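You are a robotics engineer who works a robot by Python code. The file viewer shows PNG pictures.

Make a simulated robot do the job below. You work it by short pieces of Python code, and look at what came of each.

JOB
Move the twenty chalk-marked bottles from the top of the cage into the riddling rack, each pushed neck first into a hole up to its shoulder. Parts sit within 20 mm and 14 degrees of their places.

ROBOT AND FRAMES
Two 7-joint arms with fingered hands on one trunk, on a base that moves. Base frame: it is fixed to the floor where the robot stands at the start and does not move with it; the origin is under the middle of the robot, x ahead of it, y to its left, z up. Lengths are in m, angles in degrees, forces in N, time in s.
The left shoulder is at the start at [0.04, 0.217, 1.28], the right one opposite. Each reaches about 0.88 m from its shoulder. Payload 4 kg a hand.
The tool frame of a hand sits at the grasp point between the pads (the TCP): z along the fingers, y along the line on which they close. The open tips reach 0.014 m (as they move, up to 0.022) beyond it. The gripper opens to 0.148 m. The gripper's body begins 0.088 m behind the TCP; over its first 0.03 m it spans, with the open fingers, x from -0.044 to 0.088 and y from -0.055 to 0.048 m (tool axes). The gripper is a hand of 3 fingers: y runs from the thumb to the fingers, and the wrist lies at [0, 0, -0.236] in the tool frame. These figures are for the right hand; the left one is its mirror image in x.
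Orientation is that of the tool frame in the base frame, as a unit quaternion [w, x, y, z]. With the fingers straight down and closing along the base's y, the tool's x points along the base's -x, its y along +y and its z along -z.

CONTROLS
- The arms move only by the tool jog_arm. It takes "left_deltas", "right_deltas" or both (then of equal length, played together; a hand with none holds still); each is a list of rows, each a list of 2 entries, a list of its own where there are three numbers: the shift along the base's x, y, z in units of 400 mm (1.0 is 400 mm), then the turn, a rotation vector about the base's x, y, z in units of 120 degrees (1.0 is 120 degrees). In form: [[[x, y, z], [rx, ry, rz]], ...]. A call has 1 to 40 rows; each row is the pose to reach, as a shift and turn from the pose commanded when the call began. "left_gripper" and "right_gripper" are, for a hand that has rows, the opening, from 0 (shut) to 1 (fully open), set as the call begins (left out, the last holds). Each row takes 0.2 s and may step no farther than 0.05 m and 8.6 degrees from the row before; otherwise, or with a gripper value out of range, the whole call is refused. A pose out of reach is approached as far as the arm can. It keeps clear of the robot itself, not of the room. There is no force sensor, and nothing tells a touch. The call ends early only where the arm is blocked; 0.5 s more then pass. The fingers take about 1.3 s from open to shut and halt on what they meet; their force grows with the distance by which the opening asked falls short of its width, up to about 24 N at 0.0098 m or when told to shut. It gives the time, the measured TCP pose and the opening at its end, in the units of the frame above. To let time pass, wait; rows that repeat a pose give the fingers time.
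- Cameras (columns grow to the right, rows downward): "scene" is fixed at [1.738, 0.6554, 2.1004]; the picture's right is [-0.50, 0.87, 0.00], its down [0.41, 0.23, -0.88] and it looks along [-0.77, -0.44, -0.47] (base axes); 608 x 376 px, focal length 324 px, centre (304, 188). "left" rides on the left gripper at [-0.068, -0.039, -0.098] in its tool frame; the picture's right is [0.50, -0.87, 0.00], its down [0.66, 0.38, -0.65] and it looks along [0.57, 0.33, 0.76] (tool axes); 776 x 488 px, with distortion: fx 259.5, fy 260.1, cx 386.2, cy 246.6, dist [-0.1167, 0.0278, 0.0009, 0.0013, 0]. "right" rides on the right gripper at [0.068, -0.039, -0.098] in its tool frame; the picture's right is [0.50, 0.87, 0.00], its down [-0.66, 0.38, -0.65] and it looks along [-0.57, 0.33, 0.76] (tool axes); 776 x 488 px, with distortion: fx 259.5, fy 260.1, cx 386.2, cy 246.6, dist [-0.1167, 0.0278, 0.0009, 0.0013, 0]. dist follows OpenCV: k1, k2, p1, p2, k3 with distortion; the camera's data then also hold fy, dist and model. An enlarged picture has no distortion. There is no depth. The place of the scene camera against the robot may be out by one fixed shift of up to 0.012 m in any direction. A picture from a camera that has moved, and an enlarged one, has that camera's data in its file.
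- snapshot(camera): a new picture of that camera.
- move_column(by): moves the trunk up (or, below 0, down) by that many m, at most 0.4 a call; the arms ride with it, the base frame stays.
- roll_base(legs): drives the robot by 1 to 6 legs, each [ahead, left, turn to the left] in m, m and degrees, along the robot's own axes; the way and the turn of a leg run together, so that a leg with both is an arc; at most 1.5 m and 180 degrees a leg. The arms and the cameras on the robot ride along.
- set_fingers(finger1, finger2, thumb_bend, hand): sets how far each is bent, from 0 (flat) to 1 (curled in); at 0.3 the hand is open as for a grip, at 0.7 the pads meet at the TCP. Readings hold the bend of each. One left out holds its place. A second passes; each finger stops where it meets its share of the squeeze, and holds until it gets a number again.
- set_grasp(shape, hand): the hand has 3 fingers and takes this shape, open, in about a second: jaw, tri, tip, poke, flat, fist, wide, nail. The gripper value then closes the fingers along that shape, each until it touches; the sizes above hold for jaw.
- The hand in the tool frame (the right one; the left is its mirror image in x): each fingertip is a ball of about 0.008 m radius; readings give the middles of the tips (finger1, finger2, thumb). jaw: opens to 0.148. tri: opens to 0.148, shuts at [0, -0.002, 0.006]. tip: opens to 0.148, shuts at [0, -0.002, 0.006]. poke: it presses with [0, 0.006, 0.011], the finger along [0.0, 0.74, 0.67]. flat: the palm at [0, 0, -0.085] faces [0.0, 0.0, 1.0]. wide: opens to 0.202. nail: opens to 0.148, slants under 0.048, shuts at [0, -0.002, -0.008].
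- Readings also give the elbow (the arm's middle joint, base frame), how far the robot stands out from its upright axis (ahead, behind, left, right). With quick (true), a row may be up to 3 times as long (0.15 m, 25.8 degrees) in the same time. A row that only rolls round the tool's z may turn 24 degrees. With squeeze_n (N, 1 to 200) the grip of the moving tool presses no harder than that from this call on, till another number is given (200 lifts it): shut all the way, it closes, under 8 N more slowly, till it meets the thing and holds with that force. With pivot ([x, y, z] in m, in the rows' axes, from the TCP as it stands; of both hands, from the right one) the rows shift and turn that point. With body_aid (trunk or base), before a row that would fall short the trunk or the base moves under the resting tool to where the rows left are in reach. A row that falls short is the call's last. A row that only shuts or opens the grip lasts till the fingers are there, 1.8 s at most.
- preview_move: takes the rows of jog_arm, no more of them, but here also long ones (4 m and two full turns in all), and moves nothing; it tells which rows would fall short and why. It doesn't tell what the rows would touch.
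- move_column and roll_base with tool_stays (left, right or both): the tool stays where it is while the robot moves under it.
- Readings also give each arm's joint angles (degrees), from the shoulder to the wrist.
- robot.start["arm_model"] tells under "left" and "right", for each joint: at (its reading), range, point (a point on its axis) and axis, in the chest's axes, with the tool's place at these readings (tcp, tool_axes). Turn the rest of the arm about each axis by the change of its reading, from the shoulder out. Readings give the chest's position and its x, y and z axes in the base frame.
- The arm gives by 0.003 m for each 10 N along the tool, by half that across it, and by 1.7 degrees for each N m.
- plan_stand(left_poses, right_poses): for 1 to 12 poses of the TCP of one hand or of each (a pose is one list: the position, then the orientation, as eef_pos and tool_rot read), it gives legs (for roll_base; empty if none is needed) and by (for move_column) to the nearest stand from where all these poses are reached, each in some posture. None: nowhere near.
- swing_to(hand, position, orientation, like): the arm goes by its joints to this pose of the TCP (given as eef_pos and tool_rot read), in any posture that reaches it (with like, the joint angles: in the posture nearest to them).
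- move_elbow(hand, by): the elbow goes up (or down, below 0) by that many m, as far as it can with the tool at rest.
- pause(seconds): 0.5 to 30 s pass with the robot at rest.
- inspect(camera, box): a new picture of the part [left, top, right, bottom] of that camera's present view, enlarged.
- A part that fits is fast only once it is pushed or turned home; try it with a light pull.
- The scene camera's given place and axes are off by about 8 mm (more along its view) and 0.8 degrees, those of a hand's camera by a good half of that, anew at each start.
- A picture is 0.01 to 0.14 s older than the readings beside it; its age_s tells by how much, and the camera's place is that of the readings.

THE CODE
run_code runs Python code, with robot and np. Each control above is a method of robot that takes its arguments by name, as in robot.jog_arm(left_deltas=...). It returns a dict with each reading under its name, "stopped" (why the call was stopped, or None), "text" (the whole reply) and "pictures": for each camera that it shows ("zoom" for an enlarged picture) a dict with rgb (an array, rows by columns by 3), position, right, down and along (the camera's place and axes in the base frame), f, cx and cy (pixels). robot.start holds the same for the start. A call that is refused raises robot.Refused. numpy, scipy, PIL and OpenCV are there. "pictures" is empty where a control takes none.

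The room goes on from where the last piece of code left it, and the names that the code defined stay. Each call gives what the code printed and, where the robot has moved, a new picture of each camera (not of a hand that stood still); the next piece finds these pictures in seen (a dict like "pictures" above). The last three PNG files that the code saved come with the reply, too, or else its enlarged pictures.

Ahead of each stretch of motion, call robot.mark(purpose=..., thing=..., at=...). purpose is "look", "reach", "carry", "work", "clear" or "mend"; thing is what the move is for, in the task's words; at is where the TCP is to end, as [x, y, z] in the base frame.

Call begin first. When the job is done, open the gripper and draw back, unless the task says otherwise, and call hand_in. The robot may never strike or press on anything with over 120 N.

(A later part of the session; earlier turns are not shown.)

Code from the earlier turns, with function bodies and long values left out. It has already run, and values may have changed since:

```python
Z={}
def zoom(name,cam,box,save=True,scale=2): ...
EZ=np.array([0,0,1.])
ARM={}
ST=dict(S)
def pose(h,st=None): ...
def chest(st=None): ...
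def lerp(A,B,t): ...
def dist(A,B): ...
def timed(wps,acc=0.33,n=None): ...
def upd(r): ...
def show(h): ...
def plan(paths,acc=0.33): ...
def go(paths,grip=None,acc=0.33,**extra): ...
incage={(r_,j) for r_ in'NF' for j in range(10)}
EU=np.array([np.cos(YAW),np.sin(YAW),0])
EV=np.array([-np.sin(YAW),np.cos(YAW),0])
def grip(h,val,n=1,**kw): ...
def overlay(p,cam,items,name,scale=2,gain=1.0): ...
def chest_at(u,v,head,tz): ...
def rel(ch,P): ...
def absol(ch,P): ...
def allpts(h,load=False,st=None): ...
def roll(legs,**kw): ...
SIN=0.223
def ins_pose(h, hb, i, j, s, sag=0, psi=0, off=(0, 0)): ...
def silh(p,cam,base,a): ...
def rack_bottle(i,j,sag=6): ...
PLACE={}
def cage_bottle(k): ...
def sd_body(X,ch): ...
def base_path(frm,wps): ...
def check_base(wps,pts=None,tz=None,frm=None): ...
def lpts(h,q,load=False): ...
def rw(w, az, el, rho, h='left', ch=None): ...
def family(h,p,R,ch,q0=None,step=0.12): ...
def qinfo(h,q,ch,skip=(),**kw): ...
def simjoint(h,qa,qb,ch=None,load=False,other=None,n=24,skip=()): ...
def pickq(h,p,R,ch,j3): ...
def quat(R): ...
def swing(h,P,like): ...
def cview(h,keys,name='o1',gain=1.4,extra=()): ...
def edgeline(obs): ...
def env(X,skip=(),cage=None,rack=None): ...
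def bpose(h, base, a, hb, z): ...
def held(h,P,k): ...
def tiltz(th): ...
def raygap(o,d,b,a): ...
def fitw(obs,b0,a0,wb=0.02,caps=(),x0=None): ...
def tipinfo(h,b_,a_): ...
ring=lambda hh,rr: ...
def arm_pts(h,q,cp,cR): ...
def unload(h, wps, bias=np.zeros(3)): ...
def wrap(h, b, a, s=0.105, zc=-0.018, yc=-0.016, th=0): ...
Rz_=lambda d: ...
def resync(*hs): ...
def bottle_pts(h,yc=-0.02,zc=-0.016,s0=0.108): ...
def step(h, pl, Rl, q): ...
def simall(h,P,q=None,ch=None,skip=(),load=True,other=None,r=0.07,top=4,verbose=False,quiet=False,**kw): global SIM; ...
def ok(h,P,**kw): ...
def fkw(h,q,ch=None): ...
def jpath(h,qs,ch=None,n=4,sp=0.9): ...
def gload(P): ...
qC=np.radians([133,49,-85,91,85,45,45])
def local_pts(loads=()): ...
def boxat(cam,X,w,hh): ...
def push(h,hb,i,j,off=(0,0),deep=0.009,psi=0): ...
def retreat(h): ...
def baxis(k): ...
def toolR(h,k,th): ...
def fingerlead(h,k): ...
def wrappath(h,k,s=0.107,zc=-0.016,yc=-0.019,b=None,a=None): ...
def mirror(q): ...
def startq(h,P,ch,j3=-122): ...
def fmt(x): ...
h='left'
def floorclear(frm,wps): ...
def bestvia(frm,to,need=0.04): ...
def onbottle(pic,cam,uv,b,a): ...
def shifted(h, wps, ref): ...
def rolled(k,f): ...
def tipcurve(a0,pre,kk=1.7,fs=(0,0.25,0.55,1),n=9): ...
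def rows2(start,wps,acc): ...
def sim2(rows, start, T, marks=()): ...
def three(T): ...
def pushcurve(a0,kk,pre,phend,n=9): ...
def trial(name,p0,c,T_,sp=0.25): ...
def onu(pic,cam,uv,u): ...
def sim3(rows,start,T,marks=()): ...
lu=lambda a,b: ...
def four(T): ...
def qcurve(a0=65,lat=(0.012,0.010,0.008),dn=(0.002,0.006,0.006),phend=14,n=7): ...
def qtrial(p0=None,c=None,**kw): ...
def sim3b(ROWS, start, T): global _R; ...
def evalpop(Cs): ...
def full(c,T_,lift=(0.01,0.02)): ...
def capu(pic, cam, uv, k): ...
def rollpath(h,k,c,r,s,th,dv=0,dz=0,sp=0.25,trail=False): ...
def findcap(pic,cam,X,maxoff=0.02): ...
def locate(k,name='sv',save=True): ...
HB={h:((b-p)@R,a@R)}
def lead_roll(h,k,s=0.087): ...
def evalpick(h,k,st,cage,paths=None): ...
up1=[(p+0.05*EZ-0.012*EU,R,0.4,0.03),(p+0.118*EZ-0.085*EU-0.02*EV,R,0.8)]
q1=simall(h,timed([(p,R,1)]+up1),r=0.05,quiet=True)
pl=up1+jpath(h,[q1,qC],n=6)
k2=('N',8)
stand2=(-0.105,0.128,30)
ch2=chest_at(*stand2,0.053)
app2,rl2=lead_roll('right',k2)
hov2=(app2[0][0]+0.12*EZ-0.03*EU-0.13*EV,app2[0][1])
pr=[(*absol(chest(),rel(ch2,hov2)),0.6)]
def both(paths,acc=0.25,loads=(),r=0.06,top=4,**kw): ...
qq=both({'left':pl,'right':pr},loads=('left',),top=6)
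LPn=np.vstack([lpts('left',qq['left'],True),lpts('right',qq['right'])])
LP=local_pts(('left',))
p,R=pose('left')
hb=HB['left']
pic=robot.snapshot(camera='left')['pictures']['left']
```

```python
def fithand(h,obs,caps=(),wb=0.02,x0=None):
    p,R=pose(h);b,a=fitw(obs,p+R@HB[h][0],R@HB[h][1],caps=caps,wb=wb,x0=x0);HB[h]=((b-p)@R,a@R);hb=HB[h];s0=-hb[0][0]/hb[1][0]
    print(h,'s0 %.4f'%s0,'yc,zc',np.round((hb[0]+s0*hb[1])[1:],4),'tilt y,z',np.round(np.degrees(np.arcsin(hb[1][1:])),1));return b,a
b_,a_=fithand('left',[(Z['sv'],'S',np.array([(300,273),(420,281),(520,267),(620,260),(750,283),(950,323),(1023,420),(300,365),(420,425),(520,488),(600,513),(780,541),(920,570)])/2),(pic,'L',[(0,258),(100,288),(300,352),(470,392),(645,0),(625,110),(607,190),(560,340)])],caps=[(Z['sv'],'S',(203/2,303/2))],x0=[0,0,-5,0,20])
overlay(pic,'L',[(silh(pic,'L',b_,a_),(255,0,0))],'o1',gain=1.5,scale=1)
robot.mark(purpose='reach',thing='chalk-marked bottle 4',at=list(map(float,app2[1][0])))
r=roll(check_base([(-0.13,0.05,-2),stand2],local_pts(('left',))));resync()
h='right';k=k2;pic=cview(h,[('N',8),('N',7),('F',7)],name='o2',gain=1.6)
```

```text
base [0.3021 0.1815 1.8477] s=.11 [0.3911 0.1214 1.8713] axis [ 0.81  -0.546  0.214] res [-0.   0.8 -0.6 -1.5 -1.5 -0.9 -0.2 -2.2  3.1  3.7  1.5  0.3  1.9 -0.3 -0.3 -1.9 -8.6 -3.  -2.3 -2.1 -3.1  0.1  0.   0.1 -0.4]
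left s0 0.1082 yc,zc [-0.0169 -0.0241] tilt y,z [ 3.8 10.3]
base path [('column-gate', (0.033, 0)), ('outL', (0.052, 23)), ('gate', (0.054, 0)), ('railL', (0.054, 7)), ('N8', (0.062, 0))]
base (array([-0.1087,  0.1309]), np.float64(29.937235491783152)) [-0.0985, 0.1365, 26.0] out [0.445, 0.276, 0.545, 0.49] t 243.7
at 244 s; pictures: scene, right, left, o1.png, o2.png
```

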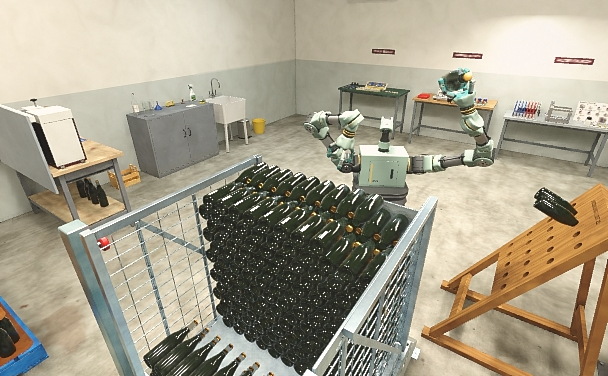

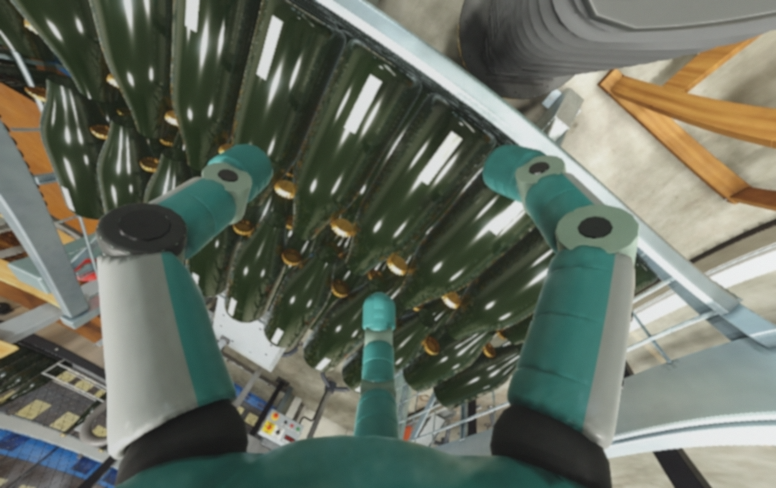

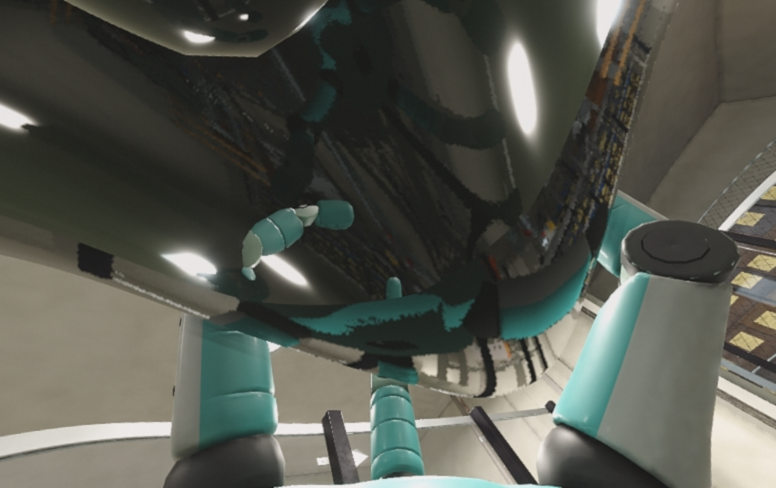

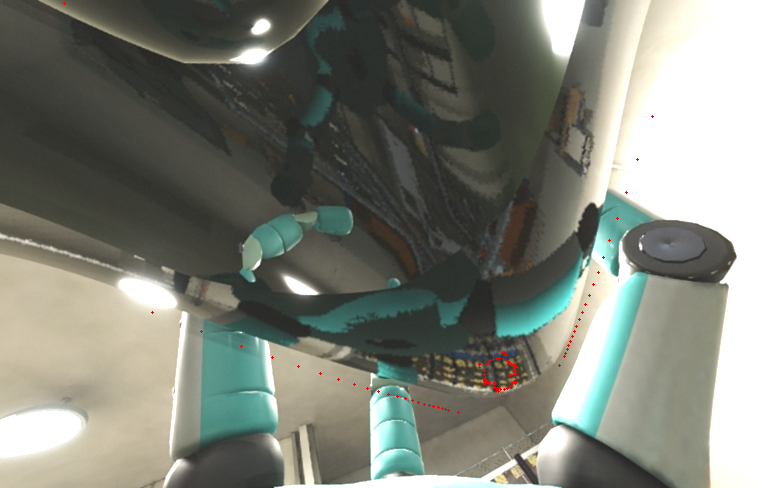

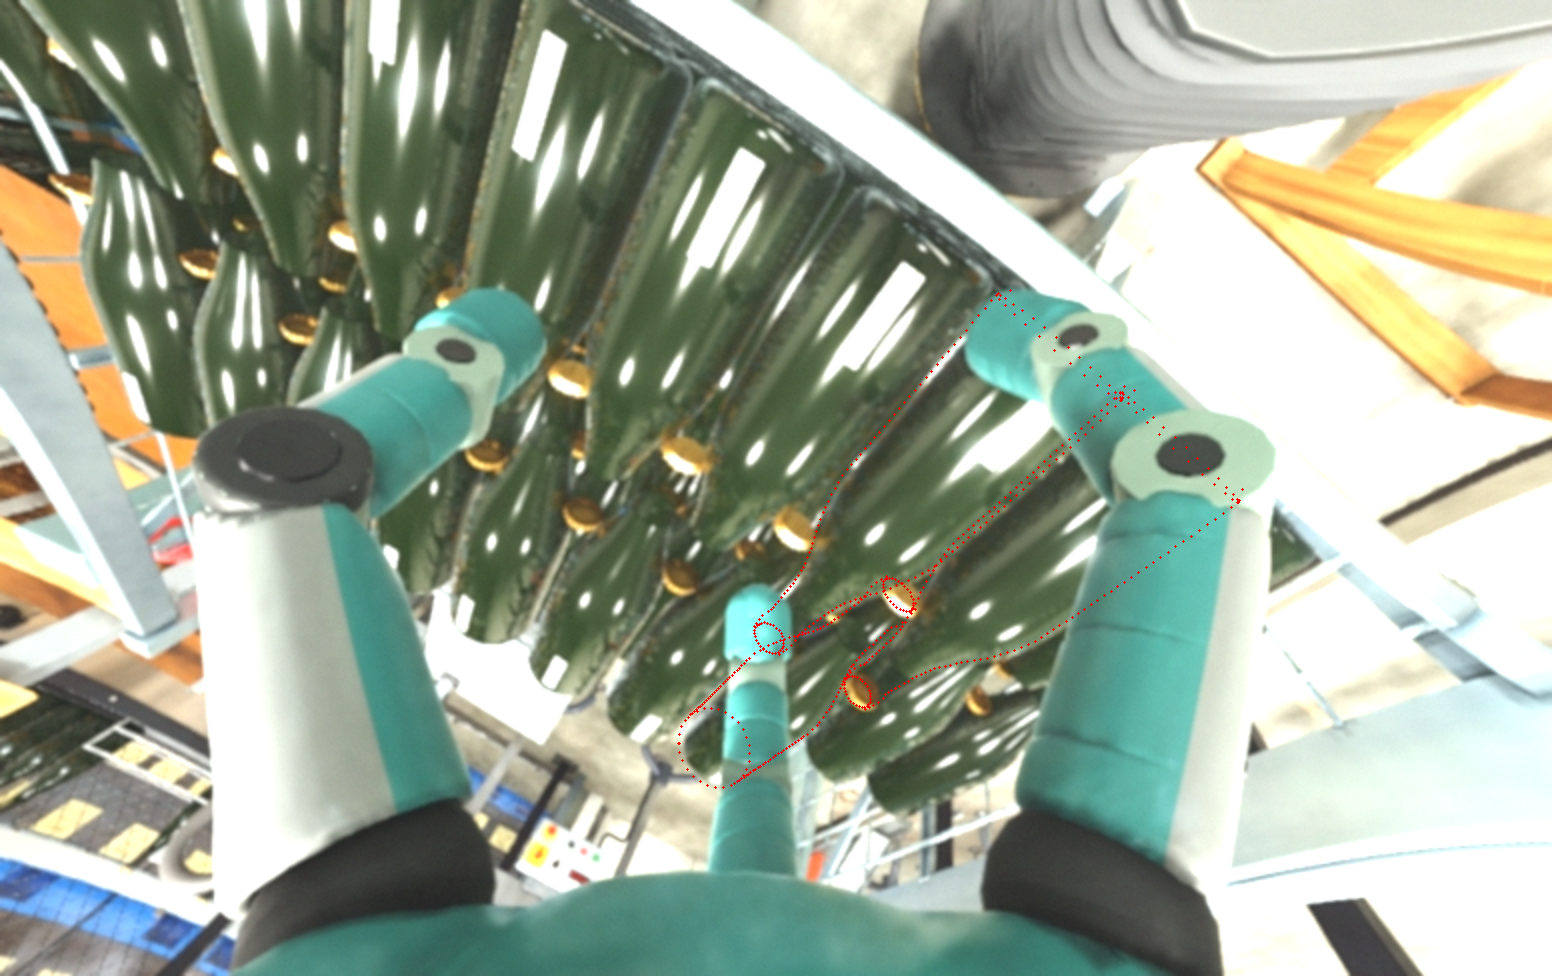

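```python
pl_,Rl_=pose('left');zoom('headon','scene',boxat('scene',pl_+Rl_@(HB['left'][0]+0.15*HB['left'][1]),70,44),save=False);headon=(Z['headon'],dict(ST))
overlay(Z['headon'],'S',[(silh(Z['headon'],'S',pl_+Rl_@HB['left'][0],Rl_@HB['left'][1]),(255,0,0))],'o1',gain=1.2)
print(ST['right_fingertips'])
app,rl=lead_roll(h,k)
both({h:app+rl},acc=0.15,loads=('left',),skip=(k,),r=0.061)
robot.mark(purpose='work',thing='chalk-marked bottle 4 (roll it free of its neighbour)',at=list(map(float,rl[-1][0])))
r=go({h:app+rl},acc=0.15);print(ST[h+'_fingertips'],ST[h+'_bend'])
PLACE[k]=rolled(k,1);du=locate(k)
```

```text
headon {'position': array([1.738 , 0.6554, 2.1004]), 'right': array([-0.4956,  0.8685,  0.    ]), 'down': array([ 0.4051,  0.2311, -0.8846]), 'along': array([-0.7683, -0.4384, -0.4664]), 'f': 2764.6, 'cx': -1012.0, 'cy': 1119.5, 'age_s': 0.07} (376, 608, 3)
[[0.0532, 0.0307, 0.0056], [-0.0527, 0.0301, 0.0066], [-0.0002, -0.063, 0.0054]]
{'deg': [126, 7, -106, 68, -105, 136, 126], 'err': 0.0001, 'margin': (6.8, 6, 0), 'dq': 6, 'n': 27, 'elb': [0.3, 0.1, 1.54], 'clear': [('hand-N7', (-0.005, 13, 20)), ('hand-N6', (0.02, 12, 20)), ('hand-gate', (0.034, 13, 0)), ('hand-lowN', (0.036, 13, 0))]}
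right C [0.3403 0.3211 1.3491] err(tool) mm [ 0.7 -1.3  1.7] deg [-0.28  0.2   0.25] w 0.1071 q [126.6, 8.3, -105.3, 70.8, -103.2, 134.3, 129.0] elb [0.3063 0.0904 1.5462] t 249.6
[[0.0545, 0.03, 0.0058], [-0.0521, 0.0303, 0.0064], [-0.0005, -0.0605, 0.006]] [0.41, 0.42, 0.41]
('N', 8) cap area 0.82 miss 1.7 mm, shift along u 2.1 mm
at 250 s; pictures: scene, right, o1.png, o2.png
```

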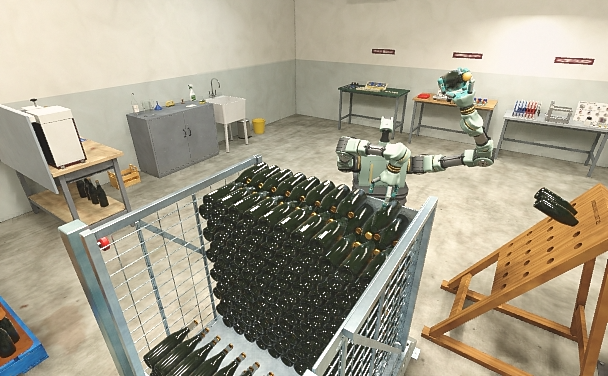

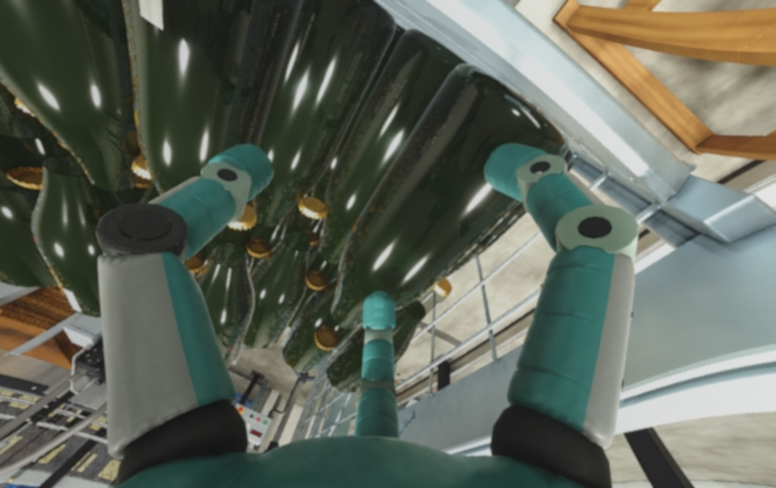

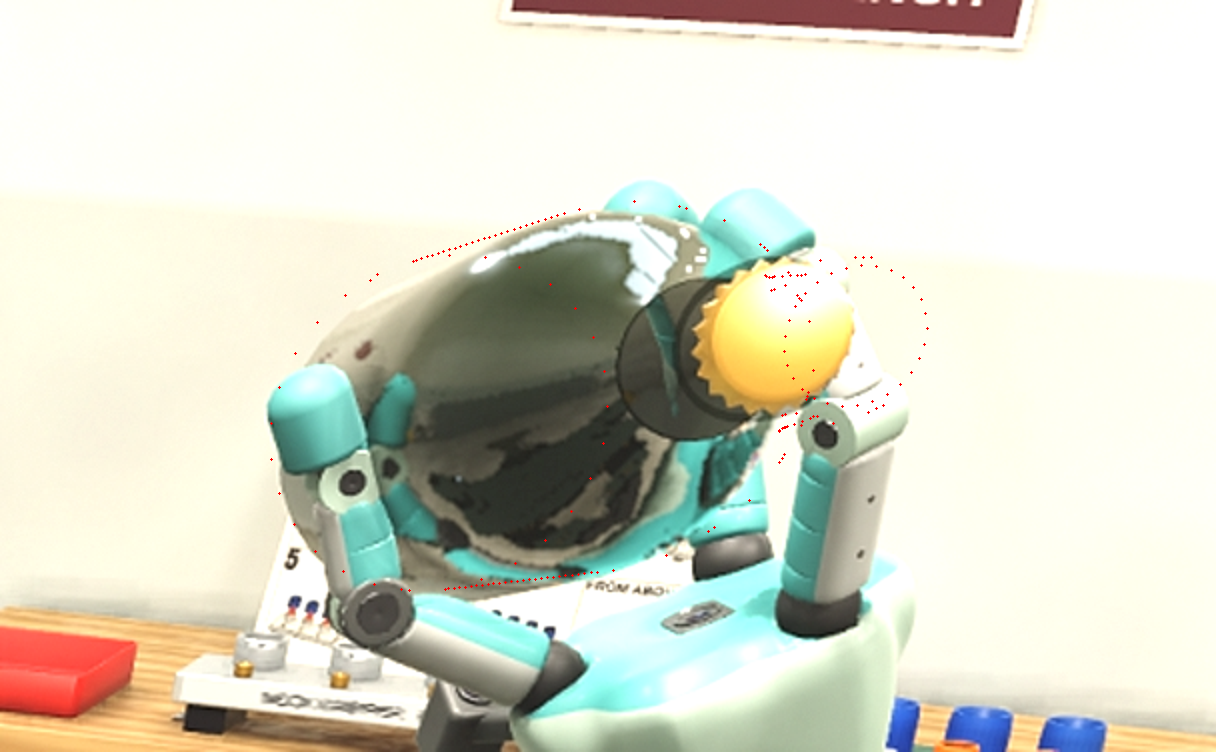

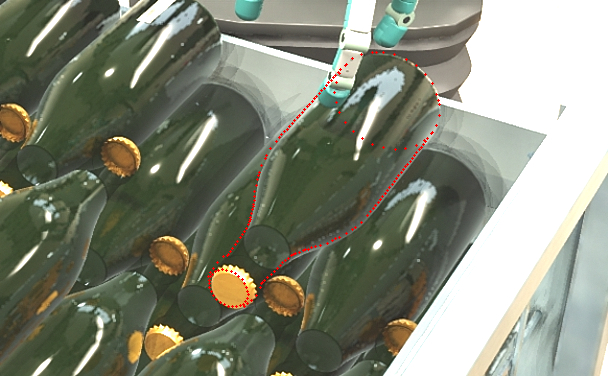

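```python
def dowrap(h,k,s=0.101,zc=-0.0135,dv=0,loads=()):
    b,a=cage_bottle(k);p,R=pose(h);wp=wrappath(h,k,s=s,b=b+dv*EV,a=a,yc=-0.0195,zc=zc)
    pth=[(wp[-1][0]+0.075*EZ-0.004*EU*(k[0]=='F'),wp[-1][1],0.45,0.015)]+wp
    both({h:pth},acc=0.2,loads=loads,r=0.08,top=5)
    r=go({h:pth},grip={h:0.97},acc=0.2)
    if r.get('stopped'): return
    r=grip(h,0.0);tipinfo(h,b,a);p,R=pose(h);HB[h]=((b-p)@R,a@R);print(HB[h][0]+s*HB[h][1])
def both(paths,acc=0.25,loads=(),r=0.06,top=4,quiet=False,**kw):
    P=plan(paths,acc);X={};out={}
    for h_ in P:
        if len(P)>1: simall(h_,P[h_],load=h_ in loads,quiet=True,r=r,**kw);X[h_]=SIM['X']
    for h_ in P:
        o='left' if h_=='right' else 'right';out[h_]=ok(h_,P[h_],load=h_ in loads,other=X.get(o) or allpts(o,o in loads),r=r,top=top,**kw)
        if h_ in loads: print('  ',gload(P[h_]))
    return out
PLACE[k]=(PLACE[k][0]+0.0015*EU,PLACE[k][1])
robot.mark(purpose='reach',thing='chalk-marked bottle 4',at=list(map(float,wrap(h,*PLACE[k],s=0.101)[0])))
dowrap(h,k,loads=('left',))
```

```text
{'deg': [111, 12, -96, 77, -107, 114, 147], 'err': 0.0001, 'margin': (25.0, 7, 9), 'dq': 4, 'n': 10, 'elb': [0.35, 0.09, 1.46], 'clear': [('hand-N8', (0.001, 9, 23)), ('hand-lowN', (0.004, 9, 0)), ('hand-gate', (0.029, 9, 0)), ('hand-lowF', (0.046, 9, 10)), ('hand-stack', (0.049, 9, 0))]}
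right C [0.3551 0.3726 1.2551] err(tool) mm [ 2.1 -1.8  0.1] deg [-0.05  0.2   0.27] w 0.1441 q [112.1, 11.9, -95.7, 78.3, -106.9, 114.6, 147.8] elb [0.3484 0.0884 1.4671] t 252.1
right C [0.355  0.3727 1.2555] err(tool) mm [ 2.2 -1.7 -0.3] deg [-0.05  0.2   0.27] w 0.1071 q [112.0, 11.9, -95.7, 78.3, -107.0, 114.6, 147.9] elb [0.3484 0.0884 1.4671] t 254.3
  tips [[0.0484, 0.0277, 0.0061], [-0.0511, 0.0295, 0.0064], [0.0, -0.0723, 0.0069]] [0.44, 0.43, 0.38]
s 0.051 r 0.0504 dir [-0.    0.93 -0.36] [0.   0.94 0.35]
s 0.151 r 0.0521 dir [-0.    0.94 -0.35] [0.   0.94 0.35]
s 0.099 r 0.0561 dir [-0.   -0.94 -0.33] [-0.   -0.94  0.33]
[-0.0015 -0.0194 -0.0117]
at 254 s; pictures: scene, right
```

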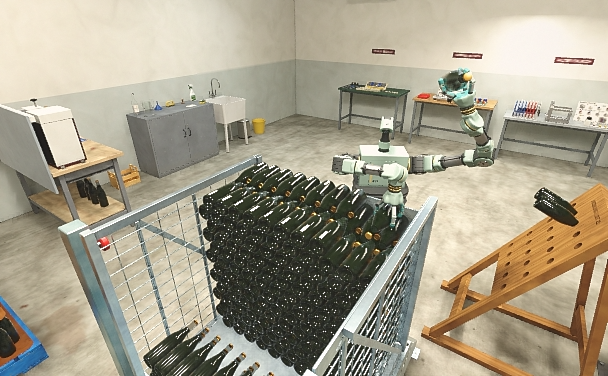

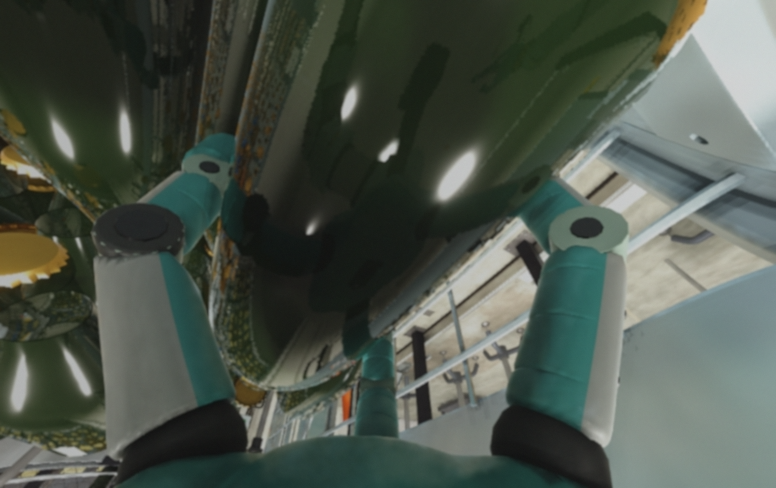

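```python
r=upd(robot.pause(seconds=1.0));show(h);print(ST[h+'_fingertips'],ST[h+'_bend']);tipinfo(h,*cage_bottle(k))
```

```text
right C [0.3555 0.3725 1.2554] err(tool) mm [ 1.7 -1.9 -0.2] deg [-0.05  0.2   0.27] w 0.1036 q [112.0, 11.9, -95.7, 78.3, -107.0, 114.6, 147.9] elb [0.351  0.0883 1.4675] t 255.3
[[0.0479, 0.029, 0.0059], [-0.0464, 0.0294, 0.0062], [0.0, -0.0723, 0.0069]] [0.44, 0.45, 0.38]
s 0.052 r 0.0514 dir [ 0.    0.94 -0.35] [0.   0.94 0.34]
s 0.146 r 0.0519 dir [-0.    0.94 -0.35] [0.   0.94 0.35]
s 0.1 r 0.0563 dir [-0.   -0.94 -0.33] [-0.   -0.94  0.33]
at 255 s; pictures: scene, right
```

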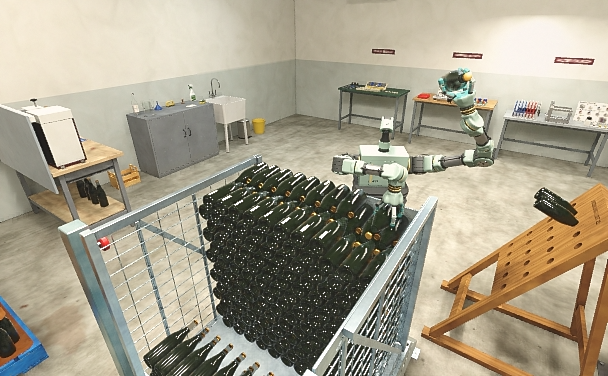

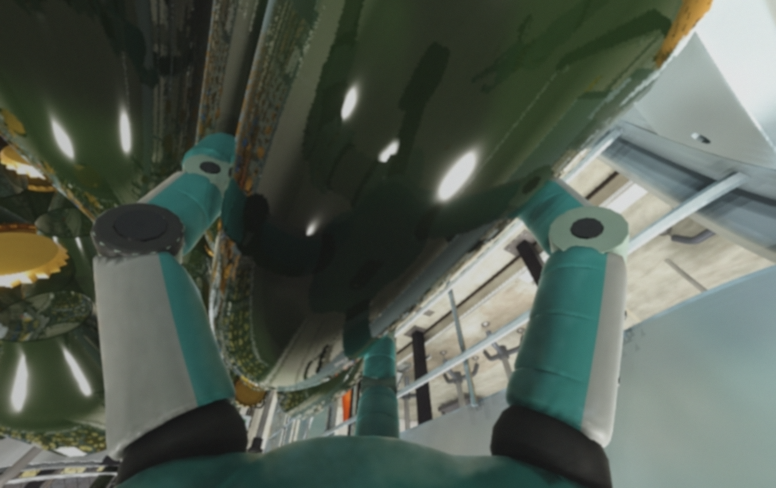

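```python
robot.mark(purpose='carry',thing='chalk-marked bottle 4',at=list(map(float,ins_pose(h,HB[h],3,3,SIN)[0])))
p,R=pose(h);r=go({h:[(p+0.006*EZ,R,0.04,0.002),(p+0.024*EZ+0.002*EU,R,0.15)]},acc=0.1);print(ST[h+'_fingertips'],ST[h+'_bend'])
p,R=pose(h);zoom('sv','scene',boxat('scene',p,84,60),save=False)
overlay(Z['sv'],'S',[(silh(Z['sv'],'S',p+R@HB[h][0],R@HB[h][1]),(255,0,0))],'o2',gain=1.5)
```

```text
right C [0.3605 0.3728 1.2795] err(tool) mm [-1.3 -1.5 -0.3] deg [-0.27  0.32  0.04] w 0.0849 q [114.6, 11.5, -95.9, 75.7, -105.7, 116.8, 144.8] elb [0.3427 0.0912 1.4819] t 257.9
[[0.0335, 0.0274, 0.0048], [-0.0334, 0.027, 0.0059], [0.0004, -0.0658, 0.0053]] [0.52, 0.51, 0.42]
sv {'position': array([1.738 , 0.6554, 2.1004]), 'right': array([-0.4956,  0.8685,  0.    ]), 'down': array([ 0.4051,  0.2311, -0.8846]), 'along': array([-0.7683, -0.4384, -0.4664]), 'f': 2027.4, 'cx': -234.9, 'cy': 31.3, 'age_s': 0.09} (376, 608, 3)
at 258 s; pictures: scene, right, o2.png
```

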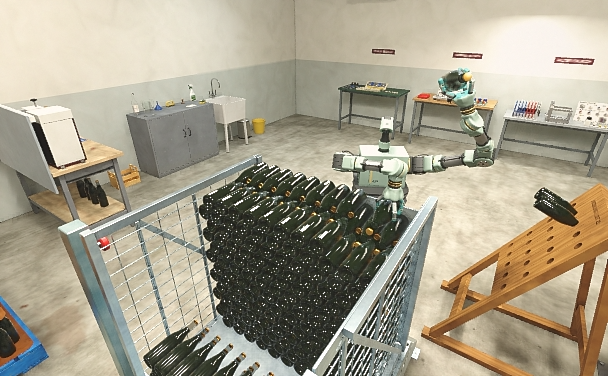

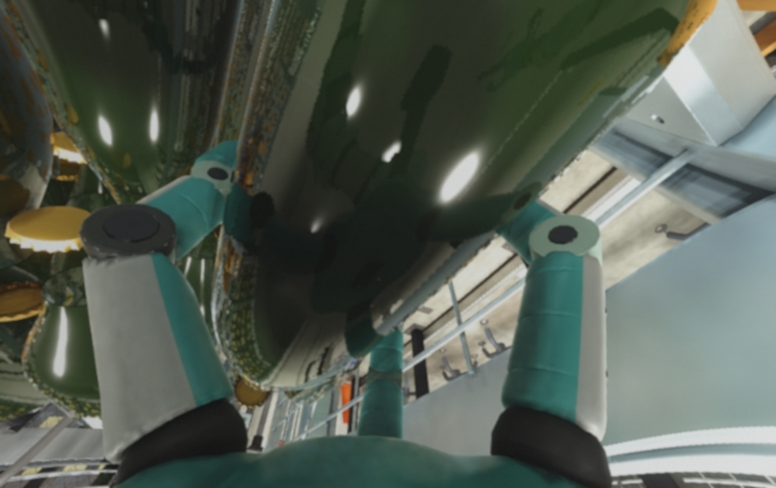

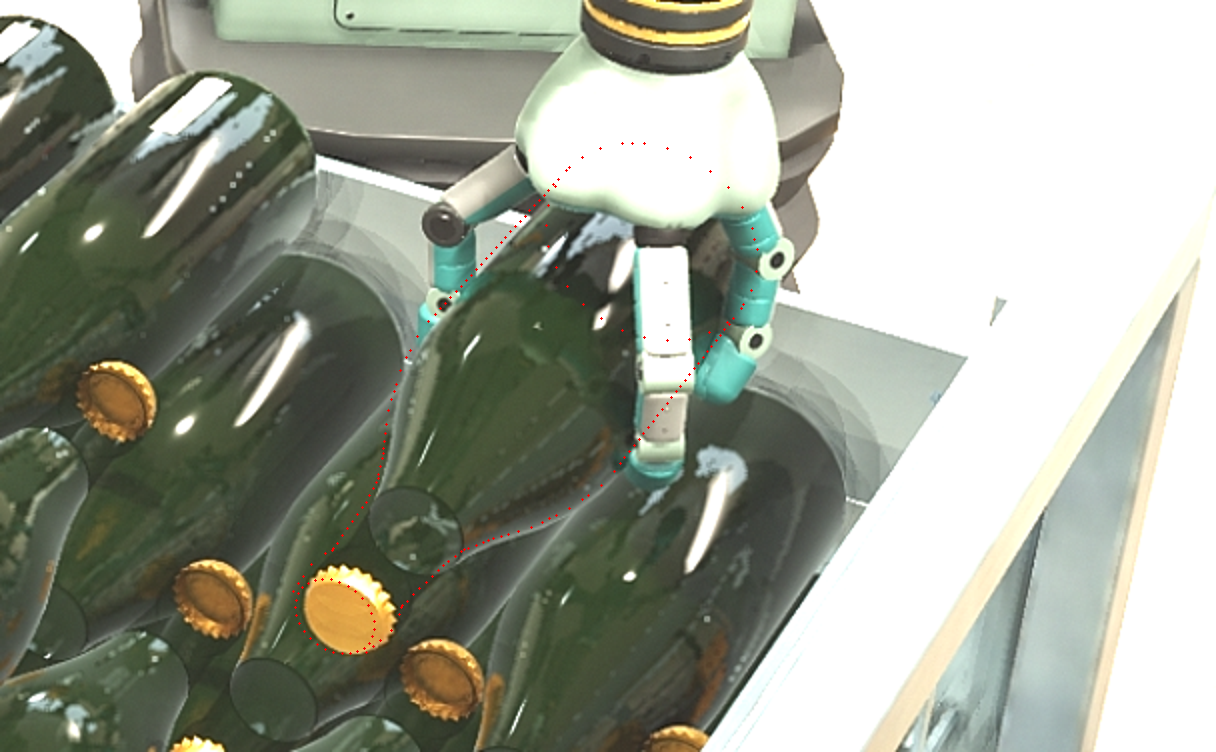

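```python
incage.discard(k) if isinstance(incage,set) else incage.remove(k);PLACE.pop(k)
up1=[(p+0.10*EZ-0.03*EV,R,0.6)]
q1=simall(h,timed([(p,R,1)]+up1),r=0.05,other=allpts('left',True))
for j7 in(90,65,45):
    qv=(q1+qC)/2;qv[6]=np.radians(j7);qv[1]=np.radians(38)
    pth=up1+jpath(h,[q1,qv,qC],n=3)
    P=timed([(p,R,1)]+pth,acc=0.25);q=simall(h,P[4:],q=q1,r=0.05,top=4,other=allpts('left',True));print(gload(P))
```

```text
{'deg': [126, 12, -99, 67, -102, 127, 131], 'err': 0.0, 'margin': (29.1, 7, 0), 'dq': 3, 'n': 6, 'elb': [0.32, 0.08, 1.54], 'clear': [('bot-gate', (0.003, 0, 0)), ('bot-lowN', (0.026, 0, 0)), ('hand-lowN', (0.037, 0, 10)), ('bot-lowF', (0.057, 0, 3))]}
{'deg': [101, 30, -23, 91, -32, 7, 152], 'err': 0.0, 'margin': (19.6, 7, 26), 'dq': 10, 'n': 27, 'elb': [0.39, -0.03, 1.42], 'clear': [('arm-N5', (0.023, 20, 3)), ('arm-N6', (0.042, 21, 4)), ('arm-gate', (0.053, 21, 2)), ('arm-N4', (0.057, 26, 3))]}
thumb 1.00 fingers 0.00 axial -0.27..0.26
{'deg': [101, 31, -24, 91, -28, 7, 148], 'err': 0.0, 'margin': (24.0, 7, 28), 'dq': 9, 'n': 29, 'elb': [0.39, -0.03, 1.42], 'clear': [('arm-N5', (0.024, 24, 3)), ('arm-N6', (0.043, 22, 4)), ('arm-gate', (0.053, 22, 2)), ('arm-N4', (0.057, 28, 3))]}
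thumb 0.92 fingers 0.00 axial -0.19..0.50
{'deg': [101, 31, -24, 91, -22, 6, 143], 'err': 0.0, 'margin': (28.8, 7, 30), 'dq': 9, 'n': 31, 'elb': [0.39, -0.03, 1.42], 'clear': [('arm-N5', (0.024, 25, 3)), ('arm-N6', (0.043, 23, 4)), ('arm-gate', (0.053, 23, 2)), ('arm-N4', (0.056, 30, 3))]}
thumb 0.82 fingers 0.00 axial -0.15..0.73
at 258 s; pictures: none, as the robot has not moved
```

```python
def turnN(h,w=(0.37,0.36,0.33),az=-100,rho=(50,22,42,100),w0=None):
    w=np.array(w);w0=np.array(w0 if w0 is not None else w)
    return [(*rw(w0,az,-48,rho[0],h),0.9),(*rw((w0+2*w)/3,az,0,rho[1],h),0.9),(*rw(w+[0,0,0.005],az,48,rho[2],h),0.9),(*rw(w+[0,0,0.01],az+20,66,rho[3],h),0.9)]
pl_,Rl_=rel(chest(),(p,R));print(pl_-0.236*Rl_[:,2],Rl_[:,0])
for w,w0 in(((0.37,0.36,0.33),(0.42,0.28,0.30)),((0.36,0.36,0.33),(0.38,0.33,0.33)),((0.36,0.38,0.31),(0.38,0.36,0.31))):
    pth=up1+turnN(h,w,w0=w0)
    P=timed([(p,R,1)]+pth,acc=0.25);q=simall(h,P[4:],q=q1,r=0.05,top=4,other=allpts('left',True));print(gload(P))
```

```text
[ 0.518  -0.0244  0.1852] [-0.8684  0.4958 -0.0034]
{'deg': [100, 40, -27, 91, -5, 4, 134], 'err': 0.0001, 'margin': (37.8, 7, 34), 'dq': 7, 'n': 35, 'elb': [0.39, -0.09, 1.41], 'clear': [('arm-N4', (0.023, 23, 4)), ('arm-N5', (0.025, 24, 3)), ('arm-gate', (0.049, 24, 2)), ('bot-N7', (0.062, 8, 0))]}
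thumb 0.54 fingers 0.00 axial -0.07..0.91
{'deg': [101, 41, -27, 93, 5, 2, 126], 'err': 0.0001, 'margin': (38.8, 2, 0), 'dq': 8, 'n': 35, 'elb': [0.39, -0.1, 1.41], 'clear': [('arm-N4', (0.026, 24, 4)), ('arm-N5', (0.031, 29, 3)), ('arm-gate', (0.053, 30, 2)), ('arm-N3', (0.063, 23, 5))]}
thumb 0.54 fingers 0.00 axial -0.07..0.91
{'deg': [97, 45, -26, 95, 19, 5, 113], 'err': 0.0001, 'margin': (39.2, 2, 0), 'dq': 8, 'n': 35, 'elb': [0.39, -0.12, 1.39], 'clear': [('arm-N4', (0.013, 29, 4)), ('arm-N5', (0.03, 31, 3)), ('arm-N3', (0.038, 23, 5)), ('arm-gate', (0.047, 29, 2))]}
thumb 0.54 fingers 0.00 axial -0.07..0.91
at 258 s; pictures: none, as the robot has not moved
```

```python
import inspect, time
print(np.degrees(ARM['right']['lim']).round().tolist())
h='right';p,R=pose(h);show('right');show('left')
t0=time.time();P=plan({h:up1+turnN(h)},0.25)[h];print(time.time()-t0);t0=time.time();simall(h,P,other=allpts('left',True));print(time.time()-t0,gload(P))
import os;print(os.cpu_count())
```

```text
[[-66.0, 170.0], [-23.0, 147.0], [-147.0, 147.0], [2.0, 144.0], [-164.0, 164.0], [-164.0, 164.0], [-172.0, 172.0]]
right C [0.3605 0.3728 1.2795] err(tool) mm [-1.3 -1.5 -0.3] deg [-0.27  0.32  0.04] w 0.0849 q [114.6, 11.5, -95.9, 75.7, -105.7, 116.8, 144.8] elb [0.3427 0.0912 1.4819] t 257.9
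left C [0.1102 0.5008 1.8999] err(tool) mm [ 1.4  0.4 -0.2] deg [0. 0. 0.] w 0.0785 q [122.8, 47.4, -66.9, 90.6, 79.9, 32.6, 49.9] elb [-0.116   0.6621  1.4887] t 257.9
0.2436821460723877
{'deg': [101, 41, -28, 91, 11, 4, 118], 'err': 0.0001, 'margin': (29.1, 7, 0), 'dq': 8, 'n': 39, 'elb': [0.39, -0.09, 1.41], 'clear': [('bot-gate', (0.004, 0, 0)), ('bot-lowN', (0.026, 0, 0)), ('arm-N4', (0.028, 28, 3)), ('arm-N5', (0.033, 34, 3))]}
0.445418119430542 thumb 0.54 fingers 0.00 axial -0.07..0.91
2
at 258 s; pictures: none, as the robot has not moved
```

```python
h='right';ch=chest();q0=np.radians(ST['right_joint angles'])
def follow(h,P,q,ch):
    Q=[]
    for p_,R_ in P:
        q,e=step(h,*rel(ch,(p_,R_)),q);Q.append(q)
        if e>1e-3: return None
    return Q
def coarse(wps,n=3):
    o=[]
    for a,b in zip(wps[:-1],wps[1:]):
        m=max(1,int(np.ceil(max(dist(a,b)[0]/0.06,dist(a,b)[1]/14))))
        o+=[lerp(a,b,t) for t in np.linspace(0,1,m+1)[1:]]
    return o
Q=follow(h,coarse([pose(h)]+up1),q0,ch)
for q in family(h,*up1[0][:2],ch,Q[-1])[::2]: print(qinfo(h,q,ch))
print('wrist local',np.round(rel(ch,(up1[0][0]-0.236*R[:,2],R))[0],3))
for w0 in [(0.37,0.36,0.33),(0.42,0.25,0.33),(0.42,0.15,0.33),(0.36,0.2,0.36)]:
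  for w in [(0.37,0.36,0.33),(0.40,0.25,0.30),(0.33,0.3,0.36)]:
    for az in (-100,-70,-130):
        wp=up1+turnN(h,w,az,w0=w0);P=coarse([pose(h)]+wp);Q=follow(h,P,q0,ch)
        print(w0,w,az,None if Q is None else qinfo(h,Q[-1],ch))
```

```text
([146, -1, -146, 67, -48, 100, 121], [0.22, 0.1, 1.62], 'gate', 0.122, 1)
([143, 2, -138, 67, -57, 102, 125], [0.24, 0.09, 1.61], 'gate', 0.122, 9)
([140, 5, -130, 67, -66, 106, 128], [0.26, 0.08, 1.6], 'gate', 0.119, 17)
([136, 8, -122, 67, -75, 111, 130], [0.28, 0.08, 1.59], 'gate', 0.114, 25)
([133, 9, -114, 67, -84, 116, 131], [0.29, 0.08, 1.57], 'gate', 0.11, 32)
([129, 11, -106, 67, -93, 121, 132], [0.31, 0.07, 1.56], 'gate', 0.106, 34)
([126, 12, -99, 67, -102, 127, 131], [0.32, 0.08, 1.54], 'N5', 0.1, 35)
([122, 12, -92, 67, -112, 134, 129], [0.33, 0.08, 1.53], 'N5', 0.094, 30)
([119, 12, -86, 67, -121, 141, 126], [0.33, 0.08, 1.51], 'N5', 0.088, 23)
([116, 12, -80, 67, -130, 147, 122], [0.34, 0.09, 1.5], 'N5', 0.083, 17)
([114, 11, -76, 67, -140, 155, 117], [0.34, 0.09, 1.49], 'N6', 0.078, 9)
([112, 11, -72, 67, -149, 162, 111], [0.35, 0.1, 1.48], 'N6', 0.072, 2)
wrist local [ 0.502 -0.051  0.285]
(0.37, 0.36, 0.33) (0.37, 0.36, 0.33) -100 ([101, 41, -28, 91, 12, 4, 117], [0.39, -0.09, 1.41], 'N4', 0.035, 53)
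(0.37, 0.36, 0.33) (0.37, 0.36, 0.33) -70 ([107, 47, -42, 91, -33, -11, 151], [0.38, -0.13, 1.43], 'N4', 0.04, 21)
(0.37, 0.36, 0.33) (0.37, 0.36, 0.33) -130 ([120, 53, -66, 91, 70, 42, 83], [0.35, -0.17, 1.47], 'N4', 0.062, 50)
(0.37, 0.36, 0.33) (0.4, 0.25, 0.3) -100 ([95, 25, -25, 96, -1, -4, 118], [0.4, 0.01, 1.39], 'N5', 0.012, 48)
(0.37, 0.36, 0.33) (0.4, 0.25, 0.3) -70 ([106, 38, -51, 96, -35, -28, 154], [0.39, -0.07, 1.44], 'N5', 0.045, 18)
(0.37, 0.36, 0.33) (0.4, 0.25, 0.3) -130 ([103, 36, -45, 96, 73, 28, 66], [0.39, -0.06, 1.43], 'N5', 0.036, 48)
(0.37, 0.36, 0.33) (0.33, 0.3, 0.36) -100 ([108, 36, -31, 96, 3, -10, 132], [0.38, -0.07, 1.45], 'N5', 0.052, 40)
(0.37, 0.36, 0.33) (0.33, 0.3, 0.36) -70 ([104, -6, 23, 96, -152, 62, 171], [0.33, 0.16, 1.45], 'N6', 0.059, 1)
(0.37, 0.36, 0.33) (0.33, 0.3, 0.36) -130 ([114, 43, -46, 96, 88, 22, 65], [0.37, -0.11, 1.47], 'N4', 0.066, 48)
(0.42, 0.25, 0.33) (0.37, 0.36, 0.33) -100 ([100, 40, -26, 91, -12, 4, 140], [0.39, -0.09, 1.41], 'N5', 0.033, 32)
(0.42, 0.25, 0.33) (0.37, 0.36, 0.33) -70 ([111, 50, -50, 91, -46, -15, 170], [0.37, -0.15, 1.44], 'N4', 0.046, 2)
(0.42, 0.25, 0.33) (0.37, 0.36, 0.33) -130 ([105, 45, -38, 91, 52, 24, 100], [0.38, -0.12, 1.43], 'N4', 0.038, 53)
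(0.42, 0.25, 0.33) (0.4, 0.25, 0.3) -100 ([95, 26, -27, 96, -23, -5, 141], [0.4, 0.0, 1.39], 'N5', 0.013, 31)
(0.42, 0.25, 0.33) (0.4, 0.25, 0.3) -70 ([92, -6, 14, 96, -141, 45, 171], [0.34, 0.17, 1.37], 'N7', 0.003, 1)
(0.42, 0.25, 0.33) (0.4, 0.25, 0.3) -130 ([95, 25, -25, 96, 39, 11, 98], [0.4, 0.01, 1.39], 'N5', 0.012, 48)
(0.42, 0.25, 0.33) (0.33, 0.3, 0.36) -100 ([109, 38, -36, 96, -17, -10, 155], [0.38, -0.08, 1.46], 'N5', 0.058, 17)
(0.42, 0.25, 0.33) (0.33, 0.3, 0.36) -70 ([104, -6, 23, 96, -152, 62, 171], [0.33, 0.16, 1.45], 'N6', 0.059, 1)
(0.42, 0.25, 0.33) (0.33, 0.3, 0.36) -130 ([104, 31, -23, 96, 47, 1, 105], [0.39, -0.04, 1.44], 'N5', 0.043, 48)
(0.42, 0.15, 0.33) (0.37, 0.36, 0.33) -100 ([99, 39, -25, 91, -31, 5, 158], [0.39, -0.08, 1.41], 'N5', 0.031, 14)
(0.42, 0.15, 0.33) (0.37, 0.36, 0.33) -70 ([98, 7, 19, 91, -134, 52, 171], [0.37, 0.1, 1.41], 'N6', 0.029, 1)
(0.42, 0.15, 0.33) (0.37, 0.36, 0.33) -130 ([100, 39, -25, 91, 24, 16, 126], [0.39, -0.08, 1.41], 'N5', 0.031, 46)
(0.42, 0.15, 0.33) (0.4, 0.25, 0.3) -100 ([96, 27, -29, 96, -39, -6, 160], [0.4, -0.0, 1.39], 'N5', 0.015, 12)
(0.42, 0.15, 0.33) (0.4, 0.25, 0.3) -70 ([92, -6, 14, 96, -141, 45, 171], [0.34, 0.17, 1.37], 'N7', 0.003, 1)
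(0.42, 0.15, 0.33) (0.4, 0.25, 0.3) -130 ([93, 22, -21, 96, 11, 8, 125], [0.4, 0.03, 1.38], 'N5', 0.01, 45)
(0.42, 0.15, 0.33) (0.33, 0.3, 0.36) -100 ([111, 40, -39, 96, -30, -12, 170], [0.38, -0.09, 1.46], 'N5', 0.062, 2)
(0.42, 0.15, 0.33) (0.33, 0.3, 0.36) -70 ([104, -6, 23, 96, -152, 62, 171], [0.33, 0.16, 1.45], 'N6', 0.059, 1)
(0.42, 0.15, 0.33) (0.33, 0.3, 0.36) -130 ([104, 30, -22, 96, 16, 1, 135], [0.39, -0.03, 1.44], 'N5', 0.043, 37)
(0.36, 0.2, 0.36) (0.37, 0.36, 0.33) -100 ([100, 39, -25, 91, -27, 5, 154], [0.39, -0.08, 1.41], 'N5', 0.031, 18)
(0.36, 0.2, 0.36) (0.37, 0.36, 0.33) -70 ([98, 7, 19, 91, -134, 52, 171], [0.37, 0.1, 1.41], 'N6', 0.029, 1)
(0.36, 0.2, 0.36) (0.37, 0.36, 0.33) -130 ([100, 40, -26, 91, 28, 17, 122], [0.39, -0.09, 1.41], 'N5', 0.033, 50)
(0.36, 0.2, 0.36) (0.4, 0.25, 0.3) -100 ([96, 27, -28, 96, -36, -5, 156], [0.4, -0.0, 1.39], 'N5', 0.014, 16)
(0.36, 0.2, 0.36) (0.4, 0.25, 0.3) -70 ([92, -6, 14, 96, -141, 45, 171], [0.34, 0.17, 1.37], 'N7', 0.003, 1)
(0.36, 0.2, 0.36) (0.4, 0.25, 0.3) -130 ([93, 22, -21, 96, 16, 9, 120], [0.4, 0.02, 1.38], 'N5', 0.01, 45)
(0.36, 0.2, 0.36) (0.33, 0.3, 0.36) -100 ([111, 40, -39, 96, -30, -12, 170], [0.38, -0.09, 1.46], 'N5', 0.062, 2)
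(0.36, 0.2, 0.36) (0.33, 0.3, 0.36) -70 ([104, -6, 23, 96, -152, 62, 171], [0.33, 0.16, 1.45], 'N6', 0.059, 1)
(0.36, 0.2, 0.36) (0.33, 0.3, 0.36) -130 ([104, 30, -22, 96, 22, 1, 129], [0.39, -0.04, 1.44], 'N5', 0.043, 43)
at 258 s; pictures: none, as the robot has not moved
```

```python
oth=allpts('left',True)
qC=np.radians([124,57,-75,92,82,42,52])
for az in(-125,-135):
  for w0 in [(0.37,0.36,0.33),(0.36,0.40,0.33)]:
    for rho in [(50,22,42,100),(50,25,55,120)]:
        wp=up1+turnN(h,(0.37,0.37,0.33),az,rho=rho,w0=w0)[:3]+[(*fkw(h,qC),0.9)]
        P=plan({h:wp},0.25)[h];print(az,w0,rho,gload(P));simall(h,P[8:],q=follow(h,P[:8],q0,ch)[-1],other=oth,top=4,r=0.05)
print(np.round(rel(ch,fkw(h,qC))[0],3),np.round(rel(ch,fkw(h,qC))[1],2))
print(np.round(rel(ch,pose('left'))[0],3),np.round(rel(ch,pose('left'))[1],2))
```

```text
-125 (0.37, 0.36, 0.33) (50, 22, 42, 100) thumb 0.54 fingers 0.00 axial -0.02..0.91
{'deg': [105, 50, -43, 92, 72, 22, 60], 'err': 0.0, 'margin': (26.1, 6, 10), 'dq': 8, 'n': 32, 'elb': [0.37, -0.15, 1.42], 'clear': [('arm-N4', (0.032, 30, 3)), ('arm-N5', (0.056, 31, 3)), ('arm-N3', (0.061, 30, 4)), ('arm-gate', (0.061, 31, 2))]}
-125 (0.37, 0.36, 0.33) (50, 25, 55, 120) thumb 0.58 fingers 0.00 axial -0.02..0.88
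{'deg': [106, 51, -46, 92, 73, 24, 59], 'err': 0.0001, 'margin': (26.3, 6, 10), 'dq': 9, 'n': 32, 'elb': [0.37, -0.15, 1.42], 'clear': [('arm-N4', (0.034, 31, 3)), ('arm-N5', (0.06, 31, 3)), ('arm-N3', (0.061, 29, 4)), ('arm-gate', (0.062, 31, 2))]}
-125 (0.36, 0.4, 0.33) (50, 22, 42, 100) thumb 0.54 fingers 0.00 axial -0.02..0.91
{'deg': [116, 55, -62, 92, 79, 35, 54], 'err': 0.0, 'margin': (17.7, 6, 10), 'dq': 10, 'n': 32, 'elb': [0.35, -0.18, 1.45], 'clear': [('arm-N4', (0.05, 29, 3)), ('bot-arm', (0.053, 10, 0)), ('bot-N7', (0.064, 0, 0)), ('arm-N3', (0.069, 29, 4))]}
-125 (0.36, 0.4, 0.33) (50, 25, 55, 120) thumb 0.58 fingers 0.00 axial -0.02..0.88
{'deg': [118, 56, -65, 92, 80, 36, 53], 'err': 0.0, 'margin': (17.9, 6, 11), 'dq': 10, 'n': 32, 'elb': [0.35, -0.18, 1.45], 'clear': [('bot-arm', (0.053, 10, 0)), ('arm-N4', (0.054, 31, 3)), ('bot-N7', (0.064, 0, 0)), ('arm-N3', (0.071, 29, 4))]}
-135 (0.37, 0.36, 0.33) (50, 22, 42, 100) thumb 0.54 fingers 0.00 axial -0.02..0.91
{'deg': [126, 57, -78, 92, 83, 44, 52], 'err': 0.0, 'margin': (15.7, 6, 12), 'dq': 9, 'n': 33, 'elb': [0.34, -0.2, 1.47], 'clear': [('bot-arm', (0.047, 12, 0)), ('arm-N4', (0.061, 21, 3)), ('bot-N7', (0.065, 0, 0)), ('arm-N3', (0.08, 29, 4))]}
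-135 (0.37, 0.36, 0.33) (50, 25, 55, 120) thumb 0.58 fingers 0.00 axial -0.02..0.88
{'deg': [128, 57, -81, 92, 83, 45, 51], 'err': 0.0, 'margin': (15.6, 6, 12), 'dq': 10, 'n': 33, 'elb': [0.33, -0.2, 1.48], 'clear': [('bot-arm', (0.047, 12, 0)), ('arm-N4', (0.062, 19, 3)), ('bot-N7', (0.065, 0, 0)), ('bot-N6', (0.08, 5, 0))]}
-135 (0.36, 0.4, 0.33) (50, 22, 42, 100) thumb 0.54 fingers 0.00 axial -0.02..0.90
{'deg': [142, 57, -102, 92, 85, 56, 50], 'err': 0.0001, 'margin': (3.7, 6, 12), 'dq': 12, 'n': 34, 'elb': [0.31, -0.22, 1.51], 'clear': [('bot-arm', (0.039, 12, 0)), ('bot-N7', (0.063, 0, 0)), ('arm-N4', (0.074, 9, 3)), ('bot-N6', (0.077, 4, 0))]}
-135 (0.36, 0.4, 0.33) (50, 25, 55, 120) thumb 0.58 fingers 0.00 axial -0.02..0.88
{'deg': [144, 57, -105, 92, 86, 58, 50], 'err': 0.0001, 'margin': (3.3, 6, 12), 'dq': 13, 'n': 33, 'elb': [0.3, -0.22, 1.51], 'clear': [('bot-arm', (0.039, 12, 0)), ('bot-N7', (0.063, 0, 0)), ('arm-N4', (0.074, 8, 3)), ('bot-N6', (0.077, 4, 0))]}
[ 0.37  -0.296  0.548] [[-1.    0.05 -0.  ]
 [-0.05 -0.94  0.34]
 [ 0.02  0.34  0.94]]
[0.362 0.211 0.569] [[ 1.    0.03 -0.05]
 [-0.05  0.9  -0.44]
 [ 0.03  0.44  0.9 ]]
at 258 s; pictures: none, as the robot has not moved
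```

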